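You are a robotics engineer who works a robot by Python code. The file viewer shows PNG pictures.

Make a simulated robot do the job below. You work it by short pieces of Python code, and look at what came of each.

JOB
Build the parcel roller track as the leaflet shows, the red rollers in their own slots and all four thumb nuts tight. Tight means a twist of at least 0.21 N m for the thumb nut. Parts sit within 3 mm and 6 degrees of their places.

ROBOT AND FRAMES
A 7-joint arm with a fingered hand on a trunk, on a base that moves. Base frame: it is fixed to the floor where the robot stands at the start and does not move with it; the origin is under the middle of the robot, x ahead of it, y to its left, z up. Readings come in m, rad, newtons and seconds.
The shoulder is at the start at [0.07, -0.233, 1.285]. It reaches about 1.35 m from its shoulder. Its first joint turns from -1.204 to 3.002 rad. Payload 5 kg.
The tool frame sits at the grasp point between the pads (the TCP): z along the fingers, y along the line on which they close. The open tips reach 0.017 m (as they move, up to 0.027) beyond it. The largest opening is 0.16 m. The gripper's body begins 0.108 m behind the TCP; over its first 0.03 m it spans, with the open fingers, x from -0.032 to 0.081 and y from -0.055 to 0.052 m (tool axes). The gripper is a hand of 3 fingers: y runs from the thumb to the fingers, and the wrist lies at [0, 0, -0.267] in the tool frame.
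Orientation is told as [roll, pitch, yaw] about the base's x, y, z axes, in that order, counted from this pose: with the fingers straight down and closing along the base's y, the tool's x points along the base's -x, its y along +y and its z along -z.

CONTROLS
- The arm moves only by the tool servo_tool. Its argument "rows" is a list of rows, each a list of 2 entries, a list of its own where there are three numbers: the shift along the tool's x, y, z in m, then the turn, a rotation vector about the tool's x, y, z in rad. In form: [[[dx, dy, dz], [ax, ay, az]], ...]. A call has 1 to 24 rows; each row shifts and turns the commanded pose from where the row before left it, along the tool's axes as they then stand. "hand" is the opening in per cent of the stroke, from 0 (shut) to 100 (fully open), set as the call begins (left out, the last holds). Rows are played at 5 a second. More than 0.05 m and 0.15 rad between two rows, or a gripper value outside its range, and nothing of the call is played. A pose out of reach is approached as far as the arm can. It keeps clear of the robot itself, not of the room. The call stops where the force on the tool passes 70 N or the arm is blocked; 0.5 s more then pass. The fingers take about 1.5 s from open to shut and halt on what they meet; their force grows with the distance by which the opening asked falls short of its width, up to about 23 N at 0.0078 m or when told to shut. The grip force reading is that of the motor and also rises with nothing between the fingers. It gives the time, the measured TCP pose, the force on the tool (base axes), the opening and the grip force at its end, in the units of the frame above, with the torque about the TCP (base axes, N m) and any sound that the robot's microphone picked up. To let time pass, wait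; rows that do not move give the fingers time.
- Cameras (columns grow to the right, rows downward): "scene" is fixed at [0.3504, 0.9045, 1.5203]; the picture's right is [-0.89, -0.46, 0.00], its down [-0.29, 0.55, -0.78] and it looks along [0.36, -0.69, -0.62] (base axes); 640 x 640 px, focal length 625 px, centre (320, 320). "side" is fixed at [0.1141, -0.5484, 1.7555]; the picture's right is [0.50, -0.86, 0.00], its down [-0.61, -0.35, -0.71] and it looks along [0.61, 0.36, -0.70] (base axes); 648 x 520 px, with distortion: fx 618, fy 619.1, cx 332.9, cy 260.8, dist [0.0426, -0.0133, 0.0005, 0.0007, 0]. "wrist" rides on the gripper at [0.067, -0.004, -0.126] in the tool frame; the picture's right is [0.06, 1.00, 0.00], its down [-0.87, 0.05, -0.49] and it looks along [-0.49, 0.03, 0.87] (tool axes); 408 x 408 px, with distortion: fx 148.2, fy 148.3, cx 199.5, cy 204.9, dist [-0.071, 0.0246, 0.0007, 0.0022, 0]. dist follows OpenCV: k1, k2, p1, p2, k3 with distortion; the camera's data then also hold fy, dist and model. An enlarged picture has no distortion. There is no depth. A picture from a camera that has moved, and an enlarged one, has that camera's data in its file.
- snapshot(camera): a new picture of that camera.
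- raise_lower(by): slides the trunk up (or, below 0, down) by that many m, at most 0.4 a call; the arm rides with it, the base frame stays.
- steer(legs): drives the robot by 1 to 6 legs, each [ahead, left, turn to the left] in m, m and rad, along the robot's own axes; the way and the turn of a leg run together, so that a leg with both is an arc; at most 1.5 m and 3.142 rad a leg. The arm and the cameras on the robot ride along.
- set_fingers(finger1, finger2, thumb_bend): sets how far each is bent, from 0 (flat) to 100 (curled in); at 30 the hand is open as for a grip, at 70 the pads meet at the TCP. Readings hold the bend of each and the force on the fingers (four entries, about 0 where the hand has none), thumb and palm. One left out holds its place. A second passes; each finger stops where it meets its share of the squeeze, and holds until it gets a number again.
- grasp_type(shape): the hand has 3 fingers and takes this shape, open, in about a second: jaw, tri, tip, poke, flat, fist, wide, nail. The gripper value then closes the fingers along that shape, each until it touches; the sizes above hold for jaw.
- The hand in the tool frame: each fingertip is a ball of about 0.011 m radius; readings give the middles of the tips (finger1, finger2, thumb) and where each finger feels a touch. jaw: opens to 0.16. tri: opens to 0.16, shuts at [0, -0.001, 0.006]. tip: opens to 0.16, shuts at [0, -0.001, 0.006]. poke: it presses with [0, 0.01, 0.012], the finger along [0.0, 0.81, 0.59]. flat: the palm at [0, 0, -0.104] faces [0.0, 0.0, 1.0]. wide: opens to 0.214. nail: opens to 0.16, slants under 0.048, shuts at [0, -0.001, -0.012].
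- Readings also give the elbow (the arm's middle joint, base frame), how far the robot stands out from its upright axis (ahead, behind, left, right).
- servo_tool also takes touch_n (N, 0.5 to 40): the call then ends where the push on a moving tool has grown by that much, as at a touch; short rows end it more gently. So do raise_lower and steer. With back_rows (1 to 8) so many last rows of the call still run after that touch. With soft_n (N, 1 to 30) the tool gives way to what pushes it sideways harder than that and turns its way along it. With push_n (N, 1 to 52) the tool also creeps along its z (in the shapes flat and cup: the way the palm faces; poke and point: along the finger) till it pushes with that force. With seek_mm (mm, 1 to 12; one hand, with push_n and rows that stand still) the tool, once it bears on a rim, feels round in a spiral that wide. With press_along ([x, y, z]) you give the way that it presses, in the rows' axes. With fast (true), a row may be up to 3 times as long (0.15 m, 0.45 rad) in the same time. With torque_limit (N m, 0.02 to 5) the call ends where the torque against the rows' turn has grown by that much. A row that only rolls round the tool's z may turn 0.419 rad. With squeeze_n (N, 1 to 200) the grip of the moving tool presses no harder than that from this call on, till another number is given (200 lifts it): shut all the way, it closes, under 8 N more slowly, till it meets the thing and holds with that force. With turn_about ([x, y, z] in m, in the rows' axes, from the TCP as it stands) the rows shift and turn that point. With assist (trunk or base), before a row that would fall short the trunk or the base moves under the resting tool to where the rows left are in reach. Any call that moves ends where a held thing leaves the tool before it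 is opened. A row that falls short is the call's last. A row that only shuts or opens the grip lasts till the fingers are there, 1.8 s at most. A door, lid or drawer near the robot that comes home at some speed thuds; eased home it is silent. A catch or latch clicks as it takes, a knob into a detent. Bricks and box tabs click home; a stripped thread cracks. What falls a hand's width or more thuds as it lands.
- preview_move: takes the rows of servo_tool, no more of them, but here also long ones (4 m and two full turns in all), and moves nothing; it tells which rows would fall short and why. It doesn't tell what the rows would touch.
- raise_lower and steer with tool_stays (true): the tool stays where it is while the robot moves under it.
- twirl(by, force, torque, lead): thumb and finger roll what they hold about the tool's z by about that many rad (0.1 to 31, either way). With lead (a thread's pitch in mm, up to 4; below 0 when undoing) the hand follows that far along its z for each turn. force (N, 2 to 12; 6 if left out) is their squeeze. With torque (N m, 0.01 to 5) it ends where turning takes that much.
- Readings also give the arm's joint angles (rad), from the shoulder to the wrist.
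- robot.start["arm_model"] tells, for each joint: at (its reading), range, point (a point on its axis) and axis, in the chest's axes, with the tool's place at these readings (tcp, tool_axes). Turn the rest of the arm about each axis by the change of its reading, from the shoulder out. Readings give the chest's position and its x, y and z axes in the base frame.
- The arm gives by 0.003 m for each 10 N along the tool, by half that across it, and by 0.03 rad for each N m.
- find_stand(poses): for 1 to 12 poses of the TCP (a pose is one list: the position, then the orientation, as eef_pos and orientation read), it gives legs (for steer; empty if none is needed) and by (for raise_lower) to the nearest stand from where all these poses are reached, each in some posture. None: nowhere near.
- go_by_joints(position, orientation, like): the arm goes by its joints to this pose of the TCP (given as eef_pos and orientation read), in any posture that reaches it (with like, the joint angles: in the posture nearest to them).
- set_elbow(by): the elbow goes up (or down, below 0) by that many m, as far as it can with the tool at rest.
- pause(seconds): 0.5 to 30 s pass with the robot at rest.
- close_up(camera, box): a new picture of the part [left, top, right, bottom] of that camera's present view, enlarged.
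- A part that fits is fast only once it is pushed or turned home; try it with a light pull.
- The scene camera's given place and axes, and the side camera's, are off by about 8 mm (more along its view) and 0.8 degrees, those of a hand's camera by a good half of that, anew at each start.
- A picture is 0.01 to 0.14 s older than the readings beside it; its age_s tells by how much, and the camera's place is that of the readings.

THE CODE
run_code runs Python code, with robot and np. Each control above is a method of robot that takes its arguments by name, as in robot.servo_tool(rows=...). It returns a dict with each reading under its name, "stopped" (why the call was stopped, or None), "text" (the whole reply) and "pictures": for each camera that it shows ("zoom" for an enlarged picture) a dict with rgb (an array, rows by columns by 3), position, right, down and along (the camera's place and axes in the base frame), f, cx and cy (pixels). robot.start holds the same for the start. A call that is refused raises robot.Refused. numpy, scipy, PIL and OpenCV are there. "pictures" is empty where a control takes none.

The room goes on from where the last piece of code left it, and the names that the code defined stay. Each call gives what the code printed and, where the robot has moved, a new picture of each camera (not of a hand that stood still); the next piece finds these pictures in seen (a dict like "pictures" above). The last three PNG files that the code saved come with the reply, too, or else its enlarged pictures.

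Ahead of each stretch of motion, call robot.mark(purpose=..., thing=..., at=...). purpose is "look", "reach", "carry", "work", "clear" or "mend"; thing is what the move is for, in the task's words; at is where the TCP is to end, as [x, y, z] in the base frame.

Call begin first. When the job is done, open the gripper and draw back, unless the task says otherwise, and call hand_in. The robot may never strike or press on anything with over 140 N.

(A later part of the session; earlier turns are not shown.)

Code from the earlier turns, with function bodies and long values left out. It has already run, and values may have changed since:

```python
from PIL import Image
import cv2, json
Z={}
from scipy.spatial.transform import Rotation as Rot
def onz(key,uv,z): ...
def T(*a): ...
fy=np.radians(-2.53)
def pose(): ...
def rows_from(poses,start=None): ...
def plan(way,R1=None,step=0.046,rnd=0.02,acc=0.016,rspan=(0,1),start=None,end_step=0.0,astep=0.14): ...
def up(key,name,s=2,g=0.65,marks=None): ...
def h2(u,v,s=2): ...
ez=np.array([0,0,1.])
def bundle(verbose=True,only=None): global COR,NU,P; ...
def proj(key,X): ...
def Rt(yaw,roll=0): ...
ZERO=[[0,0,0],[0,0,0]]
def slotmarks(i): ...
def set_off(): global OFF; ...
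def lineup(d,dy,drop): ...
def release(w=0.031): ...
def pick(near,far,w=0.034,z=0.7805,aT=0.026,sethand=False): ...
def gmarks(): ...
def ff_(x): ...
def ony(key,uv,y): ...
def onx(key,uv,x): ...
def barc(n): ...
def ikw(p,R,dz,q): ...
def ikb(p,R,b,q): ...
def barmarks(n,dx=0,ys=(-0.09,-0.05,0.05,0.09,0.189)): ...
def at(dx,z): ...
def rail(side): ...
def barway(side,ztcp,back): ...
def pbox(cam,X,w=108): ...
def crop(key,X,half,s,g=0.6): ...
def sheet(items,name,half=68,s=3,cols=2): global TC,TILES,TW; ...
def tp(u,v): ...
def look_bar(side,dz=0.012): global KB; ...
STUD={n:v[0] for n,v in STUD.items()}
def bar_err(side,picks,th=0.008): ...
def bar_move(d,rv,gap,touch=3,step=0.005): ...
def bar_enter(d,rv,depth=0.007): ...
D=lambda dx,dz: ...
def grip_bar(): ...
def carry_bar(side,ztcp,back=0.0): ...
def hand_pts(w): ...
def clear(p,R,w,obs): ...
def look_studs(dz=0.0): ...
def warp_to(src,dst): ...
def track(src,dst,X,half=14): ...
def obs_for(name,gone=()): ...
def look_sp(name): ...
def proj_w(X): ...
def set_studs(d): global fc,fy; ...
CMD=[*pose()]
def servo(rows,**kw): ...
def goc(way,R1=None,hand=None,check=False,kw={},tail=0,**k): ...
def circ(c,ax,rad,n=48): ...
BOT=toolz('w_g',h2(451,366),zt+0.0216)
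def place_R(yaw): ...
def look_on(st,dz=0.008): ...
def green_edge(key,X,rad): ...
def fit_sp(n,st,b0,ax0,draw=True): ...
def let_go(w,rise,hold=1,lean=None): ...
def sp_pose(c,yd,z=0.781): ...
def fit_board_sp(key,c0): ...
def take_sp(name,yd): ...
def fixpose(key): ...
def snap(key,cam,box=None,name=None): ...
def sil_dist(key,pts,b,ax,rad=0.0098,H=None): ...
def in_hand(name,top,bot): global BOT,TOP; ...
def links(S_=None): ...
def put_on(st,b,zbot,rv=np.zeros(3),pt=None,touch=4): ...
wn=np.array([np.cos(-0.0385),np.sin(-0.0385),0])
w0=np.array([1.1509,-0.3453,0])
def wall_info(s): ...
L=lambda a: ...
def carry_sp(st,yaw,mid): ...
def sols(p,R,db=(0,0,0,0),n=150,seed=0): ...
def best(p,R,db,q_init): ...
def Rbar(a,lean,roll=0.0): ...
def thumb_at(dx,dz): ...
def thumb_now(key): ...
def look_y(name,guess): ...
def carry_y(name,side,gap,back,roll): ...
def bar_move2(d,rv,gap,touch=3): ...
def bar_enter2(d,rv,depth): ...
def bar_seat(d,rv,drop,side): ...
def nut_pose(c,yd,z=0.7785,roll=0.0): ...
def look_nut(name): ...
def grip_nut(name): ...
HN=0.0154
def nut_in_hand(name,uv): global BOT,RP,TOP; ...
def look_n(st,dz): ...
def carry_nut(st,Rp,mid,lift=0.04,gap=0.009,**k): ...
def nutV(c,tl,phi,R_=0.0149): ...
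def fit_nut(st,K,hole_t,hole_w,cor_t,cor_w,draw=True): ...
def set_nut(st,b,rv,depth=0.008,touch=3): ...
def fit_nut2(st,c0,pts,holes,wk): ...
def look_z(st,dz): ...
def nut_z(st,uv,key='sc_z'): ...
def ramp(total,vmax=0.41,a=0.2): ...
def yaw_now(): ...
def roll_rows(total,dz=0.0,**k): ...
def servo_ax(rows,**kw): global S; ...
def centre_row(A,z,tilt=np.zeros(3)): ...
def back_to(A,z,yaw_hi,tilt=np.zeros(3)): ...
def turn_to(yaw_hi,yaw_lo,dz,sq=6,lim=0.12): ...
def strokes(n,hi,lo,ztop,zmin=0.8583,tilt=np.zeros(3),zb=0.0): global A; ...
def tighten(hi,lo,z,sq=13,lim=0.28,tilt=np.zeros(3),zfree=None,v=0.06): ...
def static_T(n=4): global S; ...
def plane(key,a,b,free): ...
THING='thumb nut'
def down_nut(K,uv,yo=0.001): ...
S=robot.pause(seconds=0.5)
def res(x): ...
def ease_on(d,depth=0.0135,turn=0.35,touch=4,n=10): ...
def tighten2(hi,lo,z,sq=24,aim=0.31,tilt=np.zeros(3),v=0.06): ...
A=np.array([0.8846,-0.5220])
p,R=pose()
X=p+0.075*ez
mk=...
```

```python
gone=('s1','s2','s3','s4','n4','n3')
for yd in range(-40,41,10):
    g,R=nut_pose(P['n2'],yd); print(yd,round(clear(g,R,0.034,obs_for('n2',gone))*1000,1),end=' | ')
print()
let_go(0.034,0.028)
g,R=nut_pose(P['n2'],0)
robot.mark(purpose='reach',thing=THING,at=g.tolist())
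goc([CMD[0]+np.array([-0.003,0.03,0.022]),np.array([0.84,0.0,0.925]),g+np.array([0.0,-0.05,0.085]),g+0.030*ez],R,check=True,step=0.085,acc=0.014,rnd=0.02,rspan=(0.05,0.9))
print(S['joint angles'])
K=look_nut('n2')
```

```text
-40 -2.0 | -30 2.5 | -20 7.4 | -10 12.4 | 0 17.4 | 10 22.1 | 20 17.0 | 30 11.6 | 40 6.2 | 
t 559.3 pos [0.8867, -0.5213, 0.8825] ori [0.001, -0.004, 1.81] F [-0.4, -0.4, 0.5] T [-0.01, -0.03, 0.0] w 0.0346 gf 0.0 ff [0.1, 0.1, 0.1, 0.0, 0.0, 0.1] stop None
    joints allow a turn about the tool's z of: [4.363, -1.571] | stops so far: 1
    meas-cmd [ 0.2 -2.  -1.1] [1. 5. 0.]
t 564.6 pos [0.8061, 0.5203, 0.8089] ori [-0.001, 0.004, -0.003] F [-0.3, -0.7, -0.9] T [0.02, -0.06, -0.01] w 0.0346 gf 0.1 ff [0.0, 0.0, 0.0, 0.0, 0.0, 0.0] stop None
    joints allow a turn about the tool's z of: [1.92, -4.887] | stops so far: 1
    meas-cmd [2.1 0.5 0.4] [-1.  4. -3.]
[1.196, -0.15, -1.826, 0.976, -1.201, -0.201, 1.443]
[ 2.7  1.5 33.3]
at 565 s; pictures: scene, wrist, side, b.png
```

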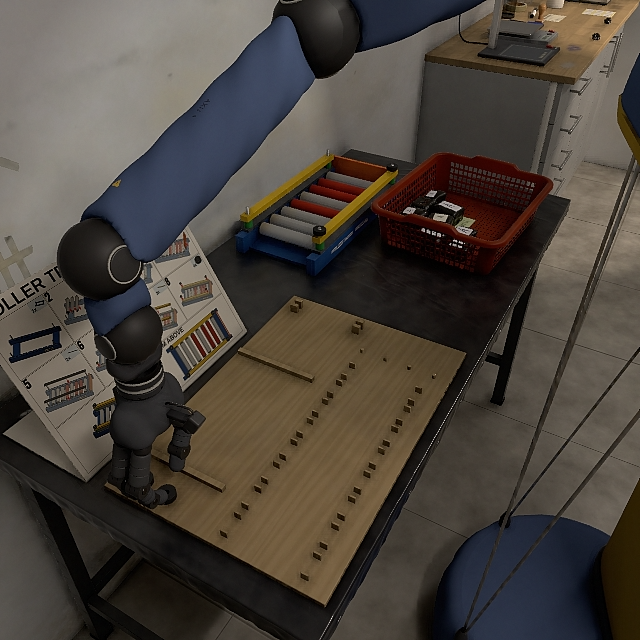

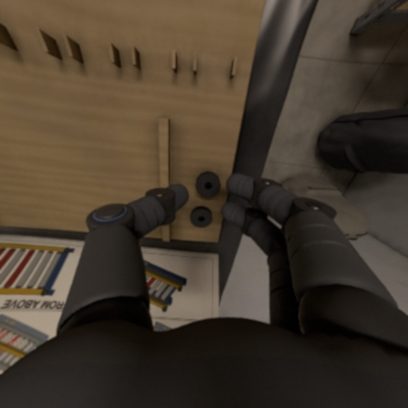

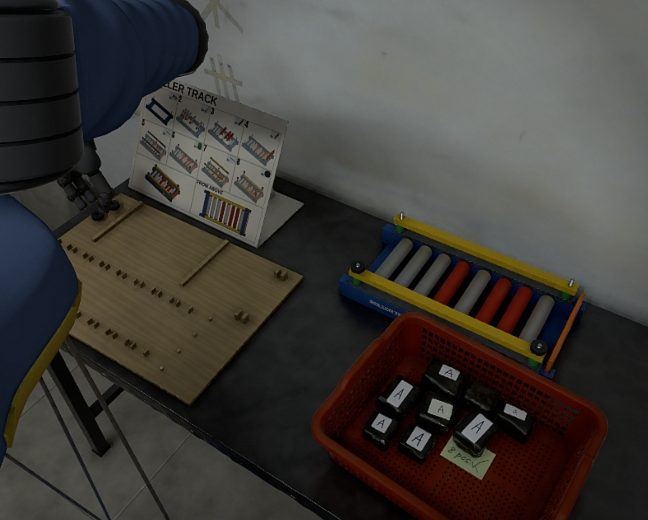

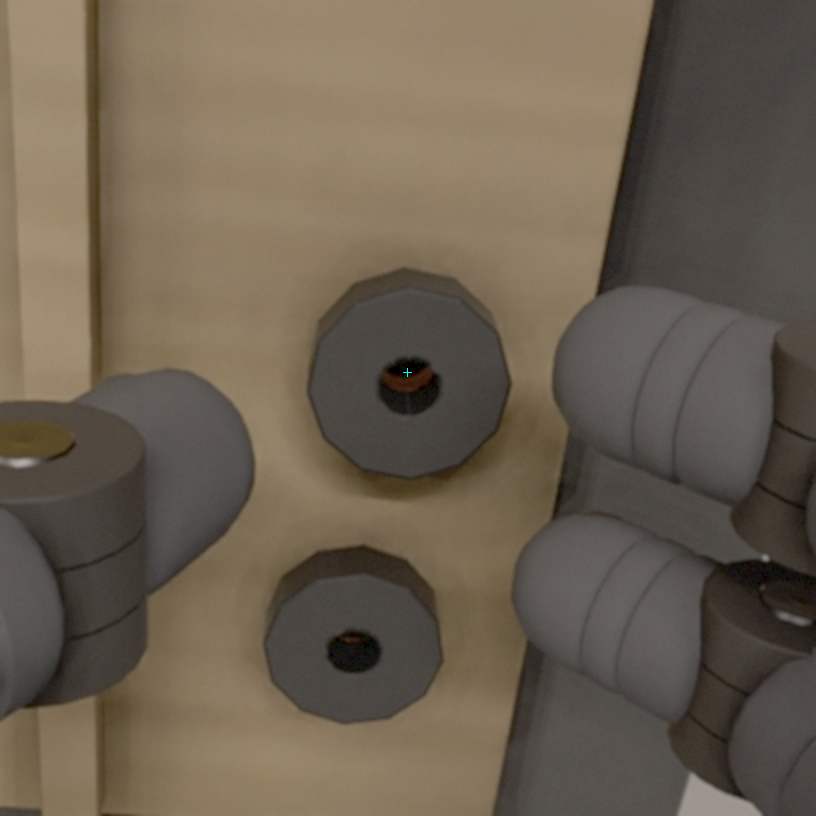

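```python
print('n1 seen',onz(K,h2(354,651),0.7756),'n2 seen',onz(K,h2(409,386),0.7756))
N1seen=onz(K,h2(354,651),0.7756)
snap('sd_wall','side'); snap('sc_wall','scene')
r=down_nut(K,(409,386))
if S['eef_pos'][2]<0.781: print(grip_nut('n2'))
```

```text
n1 seen [0.8528 0.5181 0.7756] n2 seen [0.8062 0.5228 0.7756]
nut in tool [ 0.6  1.9 33.4]
t 567.4 pos [0.8068, 0.5191, 0.7765] ori [-0.001, 0.002, -0.003] F [-1.3, 0.4, 1.2] T [-0.04, 0.0, 0.0] w 0.0348 gf 0.0 ff [0.1, 0.0, 0.0, 0.0, 0.8, 0.0] stop stopped in row 10: the force on the tool changed by as much as was asked; the commanded pose now lies on the row's line, as far along as the tool got
    touch: [-, -, [-0.0022, -0.0324, 0.0197]] | joints allow a turn about the tool's z of: [2.269, -4.887] | stops so far: 1 | stopped in row 10: the force on the tool changed by as much as was asked; the commanded pose now lies on the row's line, as far along as the tool got
t 568.3 pos [0.806, 0.5185, 0.7776] ori [-0.001, 0.002, -0.003] F [0.3, -0.1, 2.3] T [0.02, -0.01, 0.01] w 0.0198 gf 3.5 ff [0.9, 1.5, 0.0, 0.1, 1.7, 0.0] stop None
    mean force: [0.01, -0.55, 0.92] | touch: [[0.0112, 0.0128, 0.0065], [-0.0136, 0.0176, 0.0125], [-0.001, -0.0162, 0.0092]] | joints allow a turn about the tool's z of: [2.269, -4.887] | stops so far: 1
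    meas-cmd [-0.8 -0.6  1.1] [0. 0. 0.]
t 569.2 pos [0.8063, 0.5191, 0.7776] ori [-0.001, 0.002, -0.003] F [0.6, 0.1, -0.3] T [0.01, -0.01, 0.01] w 0.0213 gf 7.2 ff [3.5, 3.5, 0.1, 0.1, 6.2, 0.0] stop None
    mean force: [0.06, 0.36, 1.27] | touch: [[0.0113, 0.0142, 0.0055], [-0.0087, 0.0157, 0.0069], [-0.0007, -0.012, 0.0063]] | joints allow a turn about the tool's z of: [2.269, -4.887] | stops so far: 1
    meas-cmd [-0.5  0.   1.1] [0. 0. 0.]
[[0.0148, 0.0219, 0.0054], [-0.0149, 0.0204, 0.0057], [0.0003, -0.0214, 0.0041]]
True
at 569 s; pictures: scene, wrist, side, b.png, a.png, c.png
```

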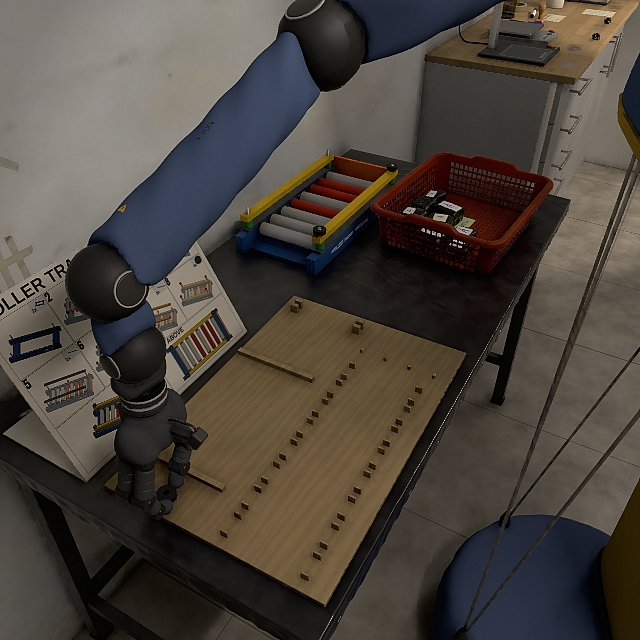

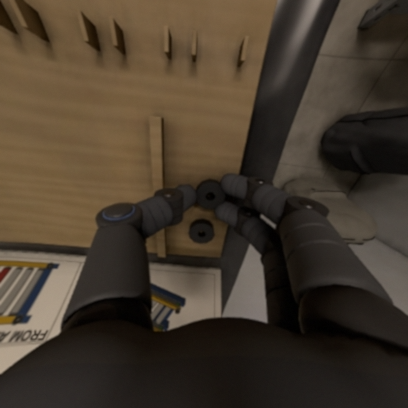

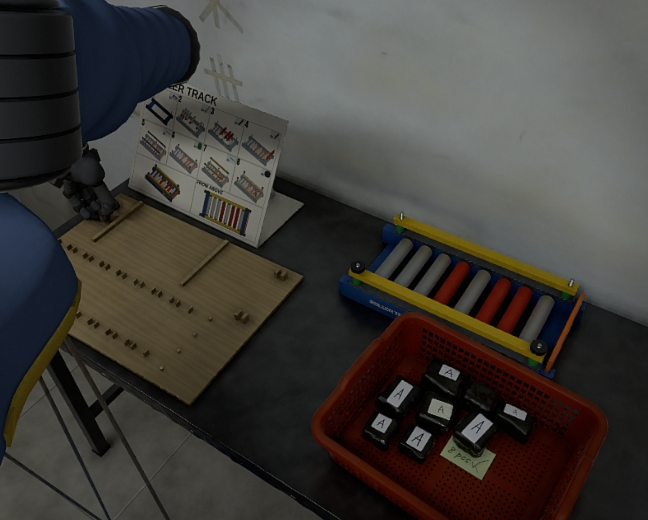

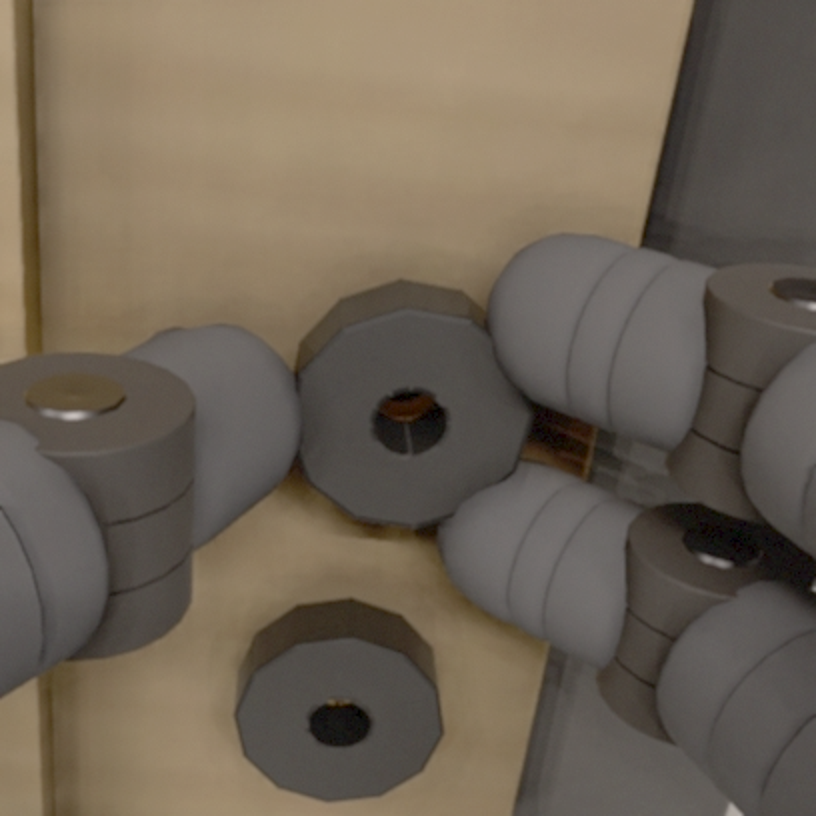

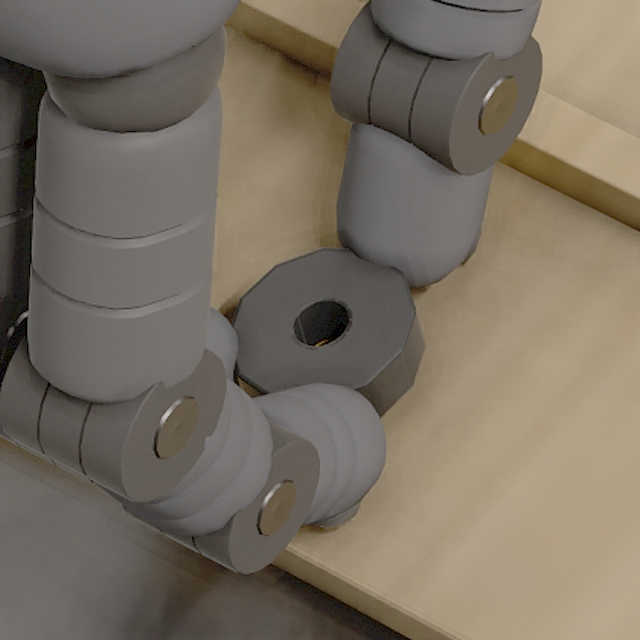

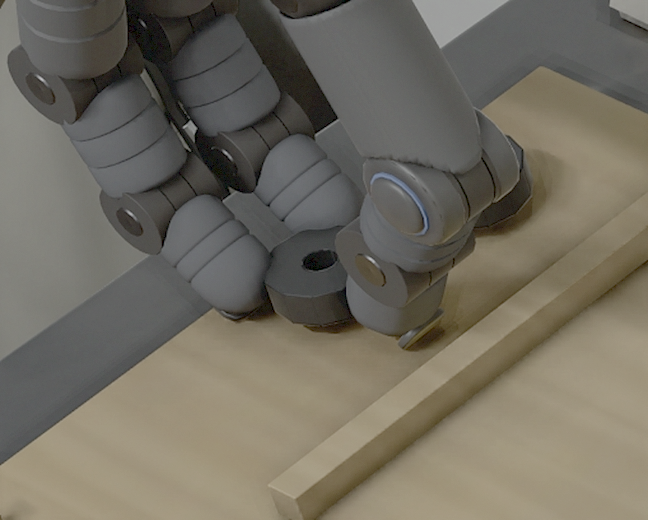

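```python
nut_in_hand('n2',(410,422))
wt=np.array([-wn[1],wn[0],0])
def wpt(s,z,d=0.0): return w0+wn*d+np.multiply.outer(s,wt)+np.multiply.outer(z,ez)
def boxfor(cam,Xs):
    u=proj(cam,Xs); return [float(u[:,0].min()-6),float(u[:,1].min()-6),float(u[:,0].max()+6),float(u[:,1].max()+6)]
s_r=(-0.30,0.32); z_r=(0.86,1.10)
C4=np.array([wpt(np.array(s),np.array(z)) for s in s_r for z in z_r])
print(boxfor('sc0',C4),boxfor('sd0',C4))
snap('sc_w','scene',np.clip(boxfor('sc0',C4),0,639).tolist()); snap('sd_w','side',np.clip(boxfor('sd0',C4),0,647).tolist())
def ortho(key,d,res=0.001):
    s,z=np.meshgrid(np.arange(s_r[1],s_r[0],-res),np.arange(z_r[1],z_r[0],-res)); X=wpt(s,z,d).reshape(-1,3); u=proj(key,X).reshape(*s.shape,2).astype(np.float32)
    im=np.asarray(Z[key]['rgb']).astype(np.float32).mean(2); return cv2.remap(im,u[...,0],u[...,1],cv2.INTER_LINEAR,borderMode=cv2.BORDER_REPLICATE)
def hp(a,s1=2,s2=14): a=np.log(a+5); return cv2.GaussianBlur(a,(0,0),s1)-cv2.GaussianBlur(a,(0,0),s2)
o1,o2=hp(ortho('sc_w',0.005)),hp(ortho('sd_w',0.005))
im=np.vstack([np.clip(128+o*3000,0,255) for o in(o1,o2)]).astype(np.uint8); Image.fromarray(im).resize((im.shape[1]*2,im.shape[0]*2)).save('a.png')
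```

```text
[2.2 2.6 3. ]
[167.15792625458116, 34.4890933845943, 333.80098440901367, 227.04290260715516] [362.61318333800176, 77.40924031877407, 699.6186992712471, 284.9491432215417]
at 569 s; pictures: a.png
```

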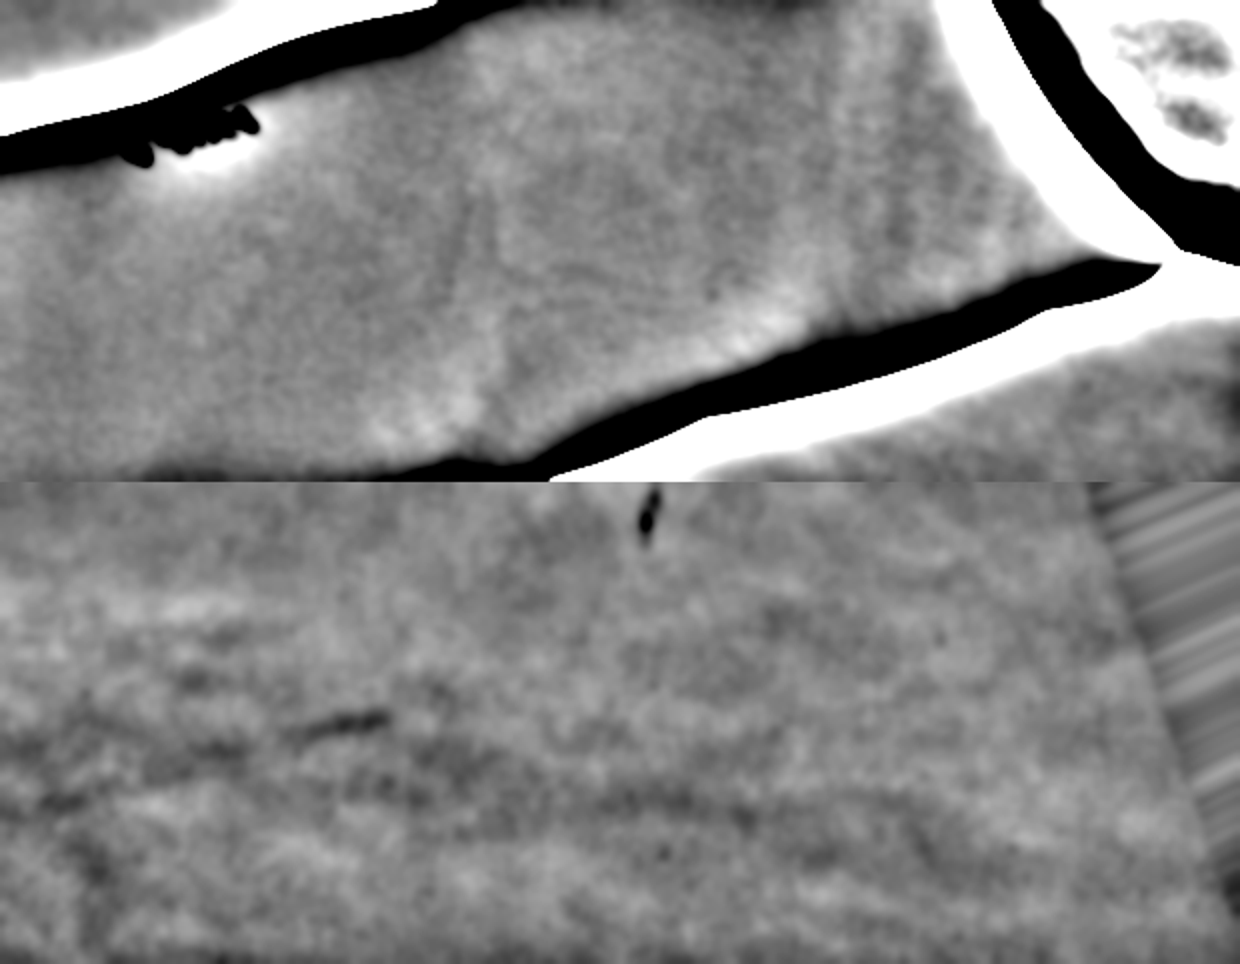

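```python
ks=[k for k in Z if k.startswith('sc') and np.asarray(Z[k]['rgb']).shape[0]>0]
X1=wpt(np.array(-0.004),np.array(1.081),0.005); X2=wpt(np.array(0.145),np.array(0.98),0.005)
good=[]
for k in ks:
    try:
        u1,u2=proj(k,X1),proj(k,X2); im=np.asarray(Z[k]['rgb']); h,w=im.shape[:2]
        ins=[bool(5<u[0]<w-5 and 5<u[1]<h-5) for u in(u1,u2)]
        if any(ins): good.append((k,ins,round(float(Z[k]['f'])),[int(im[int(u[1]),int(u[0])].mean()) if i else None for u,i in zip((u1,u2),ins)]))
    except Exception as e: pass
print(good)
o1=hp(ortho('sc0',0.005),2.5)
im=np.vstack([np.clip(128+o*3000,0,255) for o in(o1,o2)]).astype(np.uint8); Image.fromarray(im).resize((im.shape[1]*2,im.shape[0]*2)).save('a.png')
```

```text
[('sc_fr', [False, True], 2106, [None, 129]), ('sc0', [True, True], 625, [143, 128]), ('sc_full9', [True, True], 625, [135, 118]), ('sc_w', [True, True], 2078, [74, 71]), ('sc_wall', [True, True], 625, [78, 72])]
at 569 s; pictures: a.png
```

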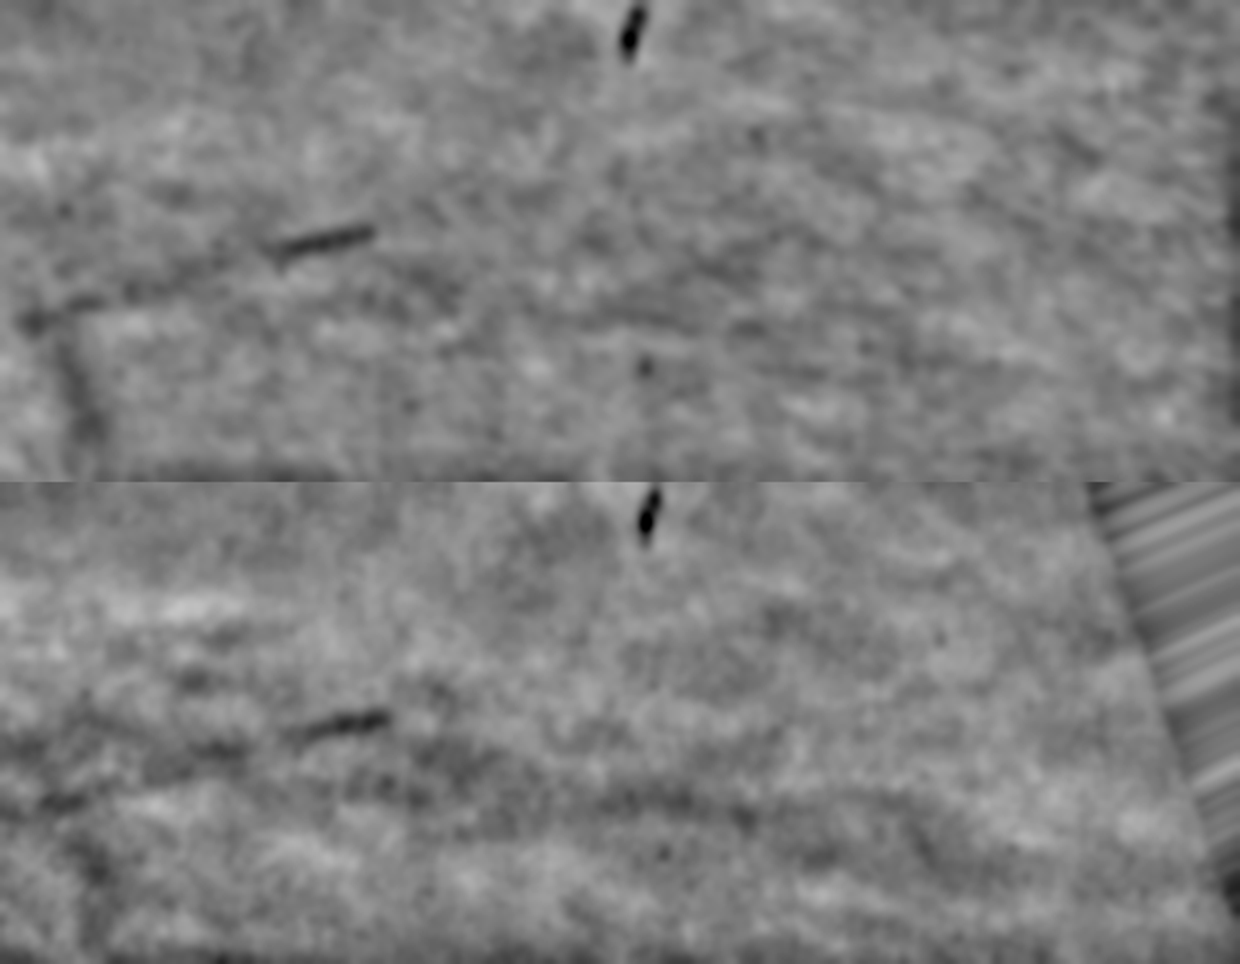

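```python
def opt(u,v): return wpt(np.array(s_r[1]-0.001*((u+0.5)/2-0.5)),np.array(z_r[1]-0.001*((v+0.5)/2-0.5)),0.005)
for a,b_ in [((630,40),(647,41)),((372,232),(388,236)),((645,368),(664,371))]:
    Xw,e=T(('sc0',proj('sc0',opt(*a))),('sd_w',proj('sd_w',opt(*b_)))); print(np.round(Xw,4),e,'d',round((Xw-w0)@wn,4),'from FL',round((Xw-STUD['FL'])@wn,4))
print(S['joint angles'],wall_info(S))
print(robot.start['arm_model'])
```

```text
[ 1.1607 -0.3478  1.0771] [0.5 0.5] d 0.0099 from FL 0.0773
[ 1.1653 -0.2181  0.9802] [1. 1.] d 0.0095 from FL 0.0768
[ 1.1608 -0.3563  0.9114] [0.8 0.8] d 0.0103 from FL 0.0777
[1.166, -0.171, -1.861, 0.909, -1.155, -0.187, 1.408] tcp [0.806 0.519 0.778] j5 d 0.3604 ax.n 0.97 fore.n 0.13 z 1.140 | j6 d 0.3777 ax.n 0.13
{'at': [2.0005, -0.41294, -1.40831, 1.897, -1.42297, 0.36233, 2.36911], 'range': [[-1.15192, 2.96706], [-0.40143, 2.56563], [-2.56563, 2.56563], [0.03491, 2.51327], [-1.46608, 1.46608], [-2.00713, 2.00713], [-3.00197, 3.00197]], 'point': [[0.0657, -0.146, 0.0007], [0.0657, -0.2339, 0.0006], [0.2058, -0.1663, 0.0654], [0.5166, 0.0254, 0.2159], [0.2564, 0.3593, 0.1695], [0.2801, 0.3833, 0.0816], [0.2804, 0.3833, 0.0266]], 'axis': [[0.0, -1.0, -0.0005], [0.4196, 0.0005, -0.9077], [0.8314, 0.4011, 0.3845], [-0.3551, -0.1486, 0.9229], [0.6506, 0.6696, 0.3582], [-0.7162, 0.6979, -0.0037], [0.0055, 0.0004, -1.0]], 'slides': [False, False, False, False, False, False, False], 'tcp': [0.2816, 0.3834, -0.1852], 'tool_axes': [[-1.0, 0.0, -0.0055], [0.0, 1.0, 0.0004], [0.0055, 0.0004, -1.0]]}
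at 569 s; pictures: none, as the robot has not moved
```

```python
EYF=np.array([-np.sin(fy),np.cos(fy),0]) if abs(fy)<1 else None; print(fy,EYF)
def carry_far(st,yd,lean,mid,gap=0.009,extra=0.04,step=0.049,acc=0.008):
    Rp=Rot.from_rotvec(-lean*EYF).as_matrix()@Rt(np.radians(yd)); tgt=STUD[st]-Rp@BOT; h=tgt+gap*ez
    robot.mark(purpose='carry',thing=THING,at=tgt.tolist())
    p=CMD[0]; m=np.array(mid[-1]); u=(m-h); u[2]=0; u/=np.linalg.norm(u); s0=tuple(CMD)
    Q=plan([p+0.04*ez]+mid+[h+0.03*u+0.030*ez,h+0.016*ez,h],Rp,start=s0,step=step,acc=acc,rnd=0.018,rspan=(0.08,0.85))
    Q2=[]
    for q,R_ in Q:
        d=np.linalg.norm(q-h); f_=min(1,d/0.06)*np.clip((0.45-d)/0.25,0,1)
        Q2.append((q,Rot.from_rotvec(-extra*f_*EYF).as_matrix()@R_))
    rows=rows_from(Q2,s0); print(len(rows),max(np.linalg.norm(r[0]) for r in rows),np.round(Rp[:,2],3))
    kw={'fast':True} if max(np.linalg.norm(r[0]) for r in rows)>0.0499 else {}
    assert len(rows)<=24
    t=robot.preview_move(rows=rows)['text']
    if not t.startswith('every row is in reach'): print('PREVIEW',t); raise Exception('reach')
    servo(rows,**kw); print(S['joint angles'],S['fingertips']); print(wall_info(S))
def look_f(st,dz):
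    X=STUD[st]+dz*ez; snap('sc_z','scene',pbox('sc0',X,36)); up('sc_z','a.png',2,g=0.6,marks=[STUD[st]])
    snap('sd_z','side',pbox('sd0',X,44)); up('sd_z','c.png',2,g=0.6,marks=[STUD[st]]); snap('w_z','wrist',[175,160,240,225]); up('w_z','b.png',2,g=0.5,marks=[STUD[st]])
carry_far('FL',-35,0.03,[np.array([0.825,0.36,0.885]),np.array([0.93,0.0,0.915])])
look_f('FL',0.012)
```

```text
-0.037623983122036325 [0.0376 0.9993 0.    ]
22 0.04837102369320625 [ 0.03  -0.001 -1.   ]
t 574.6 pos [1.0934, -0.1507, 0.8841] ori [0.015, -0.023, -0.608] F [0.4, -0.5, 0.2] T [0.03, -0.02, -0.06] w 0.0213 gf 6.7 ff [3.4, 3.0, 0.0, 0.0, 5.2, 0.0] stop None
    touch: [[0.0112, 0.0138, 0.007], [-0.0085, 0.0152, 0.0055], [-0.0016, -0.0112, 0.0049]] | joints allow a turn about the tool's z of: [1.745, -4.712] | stops so far: 1
    meas-cmd [2.6 1.5 0.7] [0. 3. 3.]
[1.316, 0.855, -1.787, 1.34, -1.117, -0.098, 1.398] [[0.0148, 0.0219, 0.0054], [-0.0149, 0.0204, 0.0057], [0.0003, -0.0214, 0.0041]]
tcp [ 1.093 -0.151  0.884] j5 d 0.0686 ax.n 0.74 fore.n 0.65 z 1.248 | j6 d 0.0727 ax.n 0.68
at 575 s; pictures: scene, wrist, side, a.png, c.png, b.png
```

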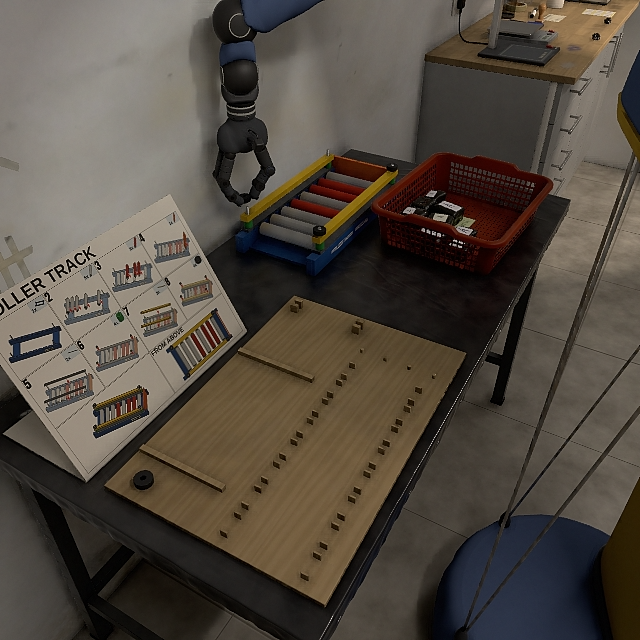

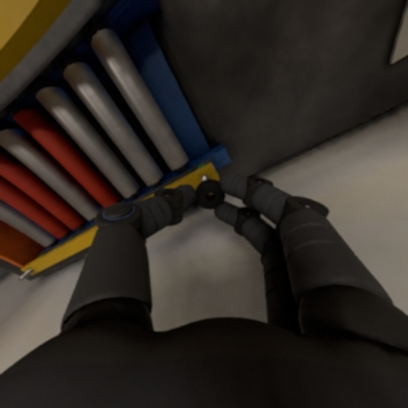

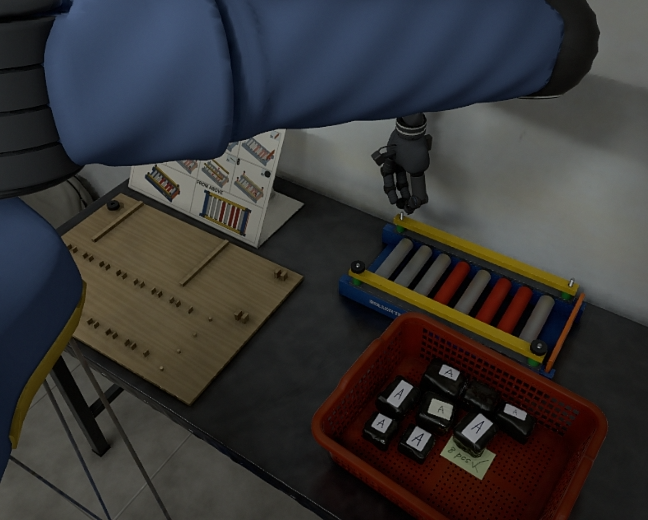

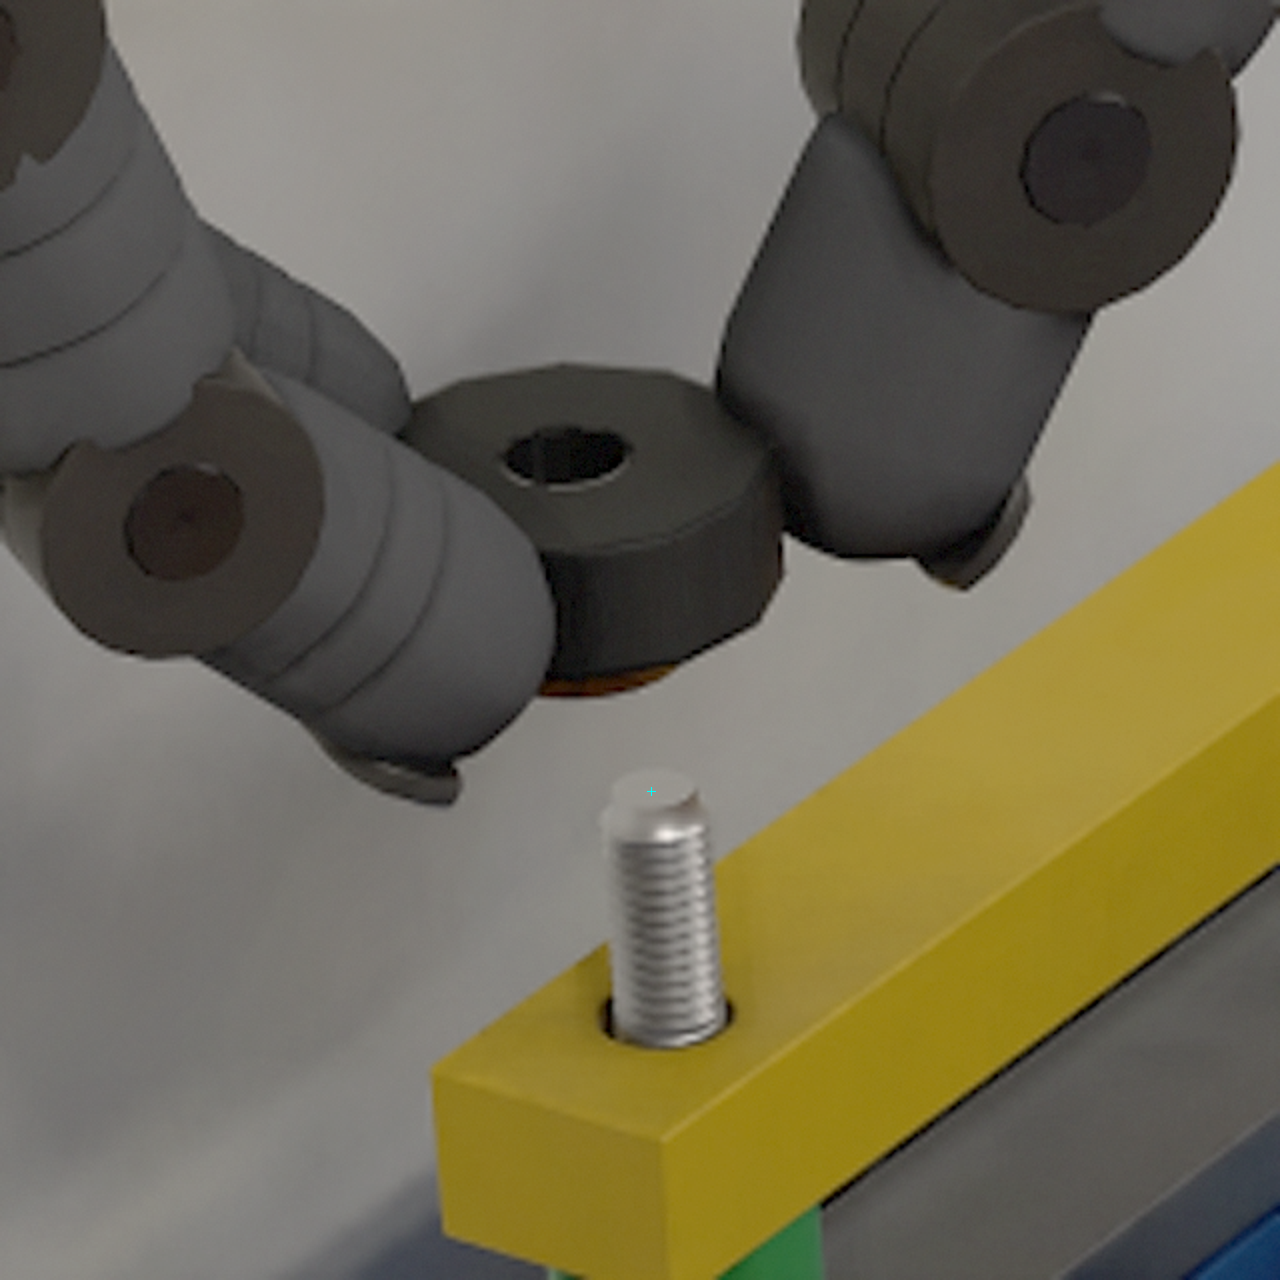

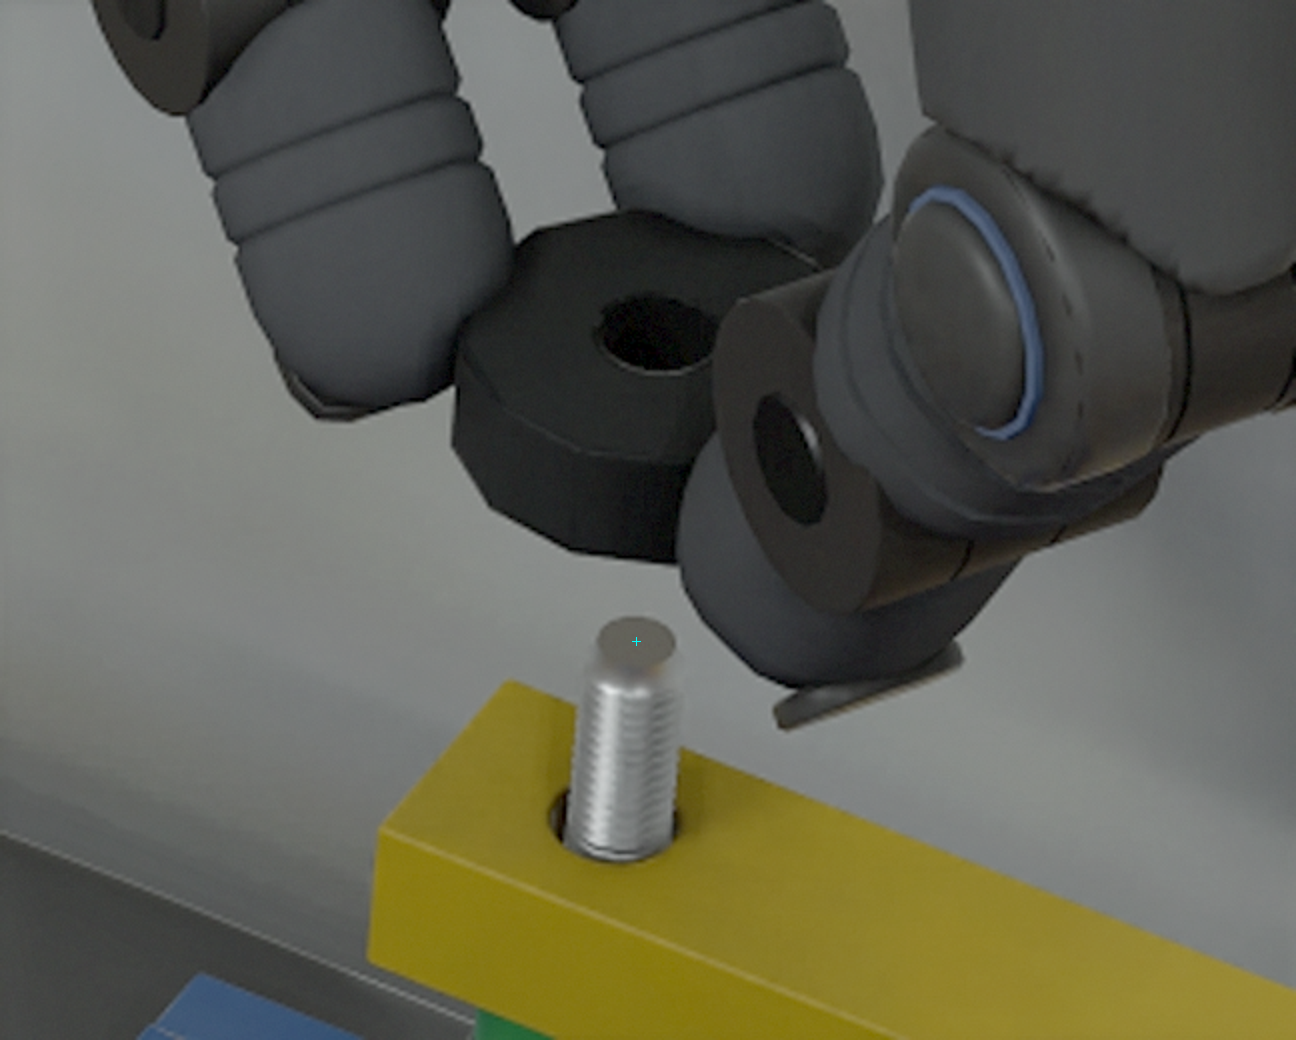

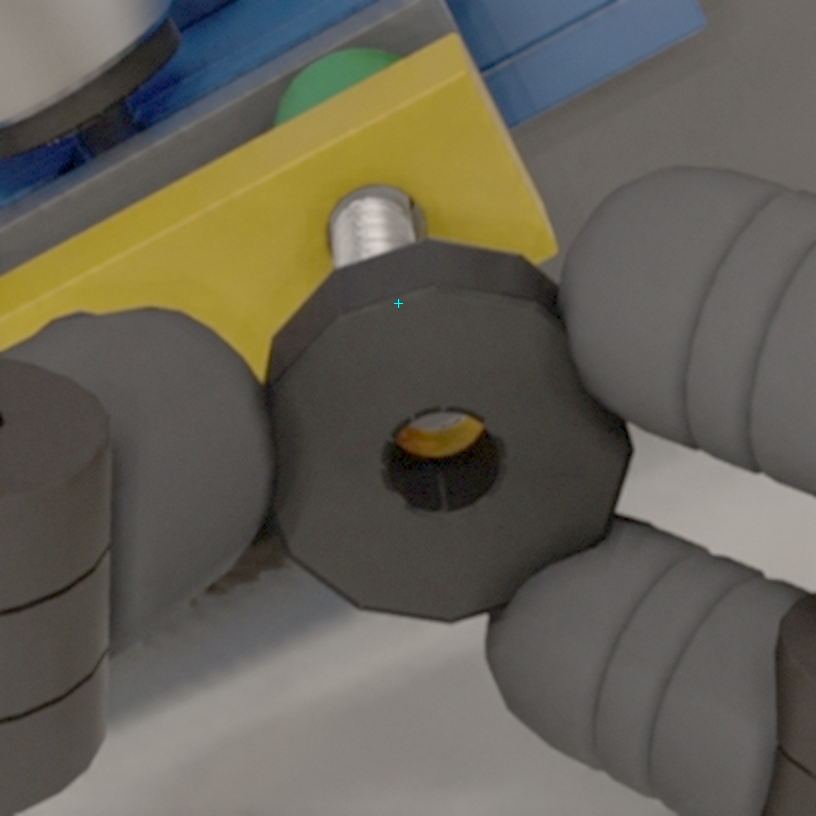

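```python
def nut_off(sc_h,sd_h,s_):
    c,e1=T(('sc_z',h2(*sc_h)),('sd_z',h2(*sd_h))); ax=-pose()[1][:,2]; b=c-HN*ax
    print('top',np.round((c-s_)*1000,2),'bottom',np.round((b-s_)*1000,2),e1); return b-s_
def come_over(o,gap=0.002):
    p,R=CMD; d=np.r_[-o[:2],0]; dz=o[2]-gap
    Q=[(p+d*f-ez*dz*g_,R) for f,g_ in ((0.25,0.12),(0.62,0.35),(0.92,0.62),(1,0.85),(1,1))]
    want=np.array(S['eef_pos'])+d-ez*dz
    r=servo(rows_from(Q,tuple(CMD)),touch_n=3); print('left by pose',np.round((np.array(S['eef_pos'])-want)*1000,1)); return r
s_,e2=T(('sc_z',h2(654,790)),('sd_z',h2(636,641))); print(np.round((s_-STUD['FL'])*1000,2),e2)
o=nut_off((566,458),(660,333),s_)
come_over(o); print(wall_info(S))
look_f('FL',0.008)
```

```text
[-0.19 -0.06  0.15] [0. 0.]
top [ 3.98  2.07 26.24] bottom [ 4.41  2.06 10.84] [0.1 0.1]
t 575.9 pos [1.0865, -0.1519, 0.8772] ori [0.013, -0.022, -0.606] F [0.0, -0.5, 0.5] T [0.02, 0.02, 0.01] w 0.0213 gf 6.7 ff [3.4, 3.0, 0.0, 0.0, 5.1, 0.0] stop None
    touch: [[0.012, 0.0141, 0.0055], [-0.0088, 0.0156, 0.0061], [-0.0002, -0.0112, 0.005]] | joints allow a turn about the tool's z of: [1.745, -4.712] | stops so far: 1
    meas-cmd [0.1 2.4 2.7] [-1.  4.  5.]
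left by pose [-2.5  0.9  1.9]
tcp [ 1.086 -0.152  0.877] j5 d 0.0761 ax.n 0.75 fore.n 0.64 z 1.241 | j6 d 0.0799 ax.n 0.66
at 576 s; pictures: scene, wrist, side, a.png, c.png, b.png
```

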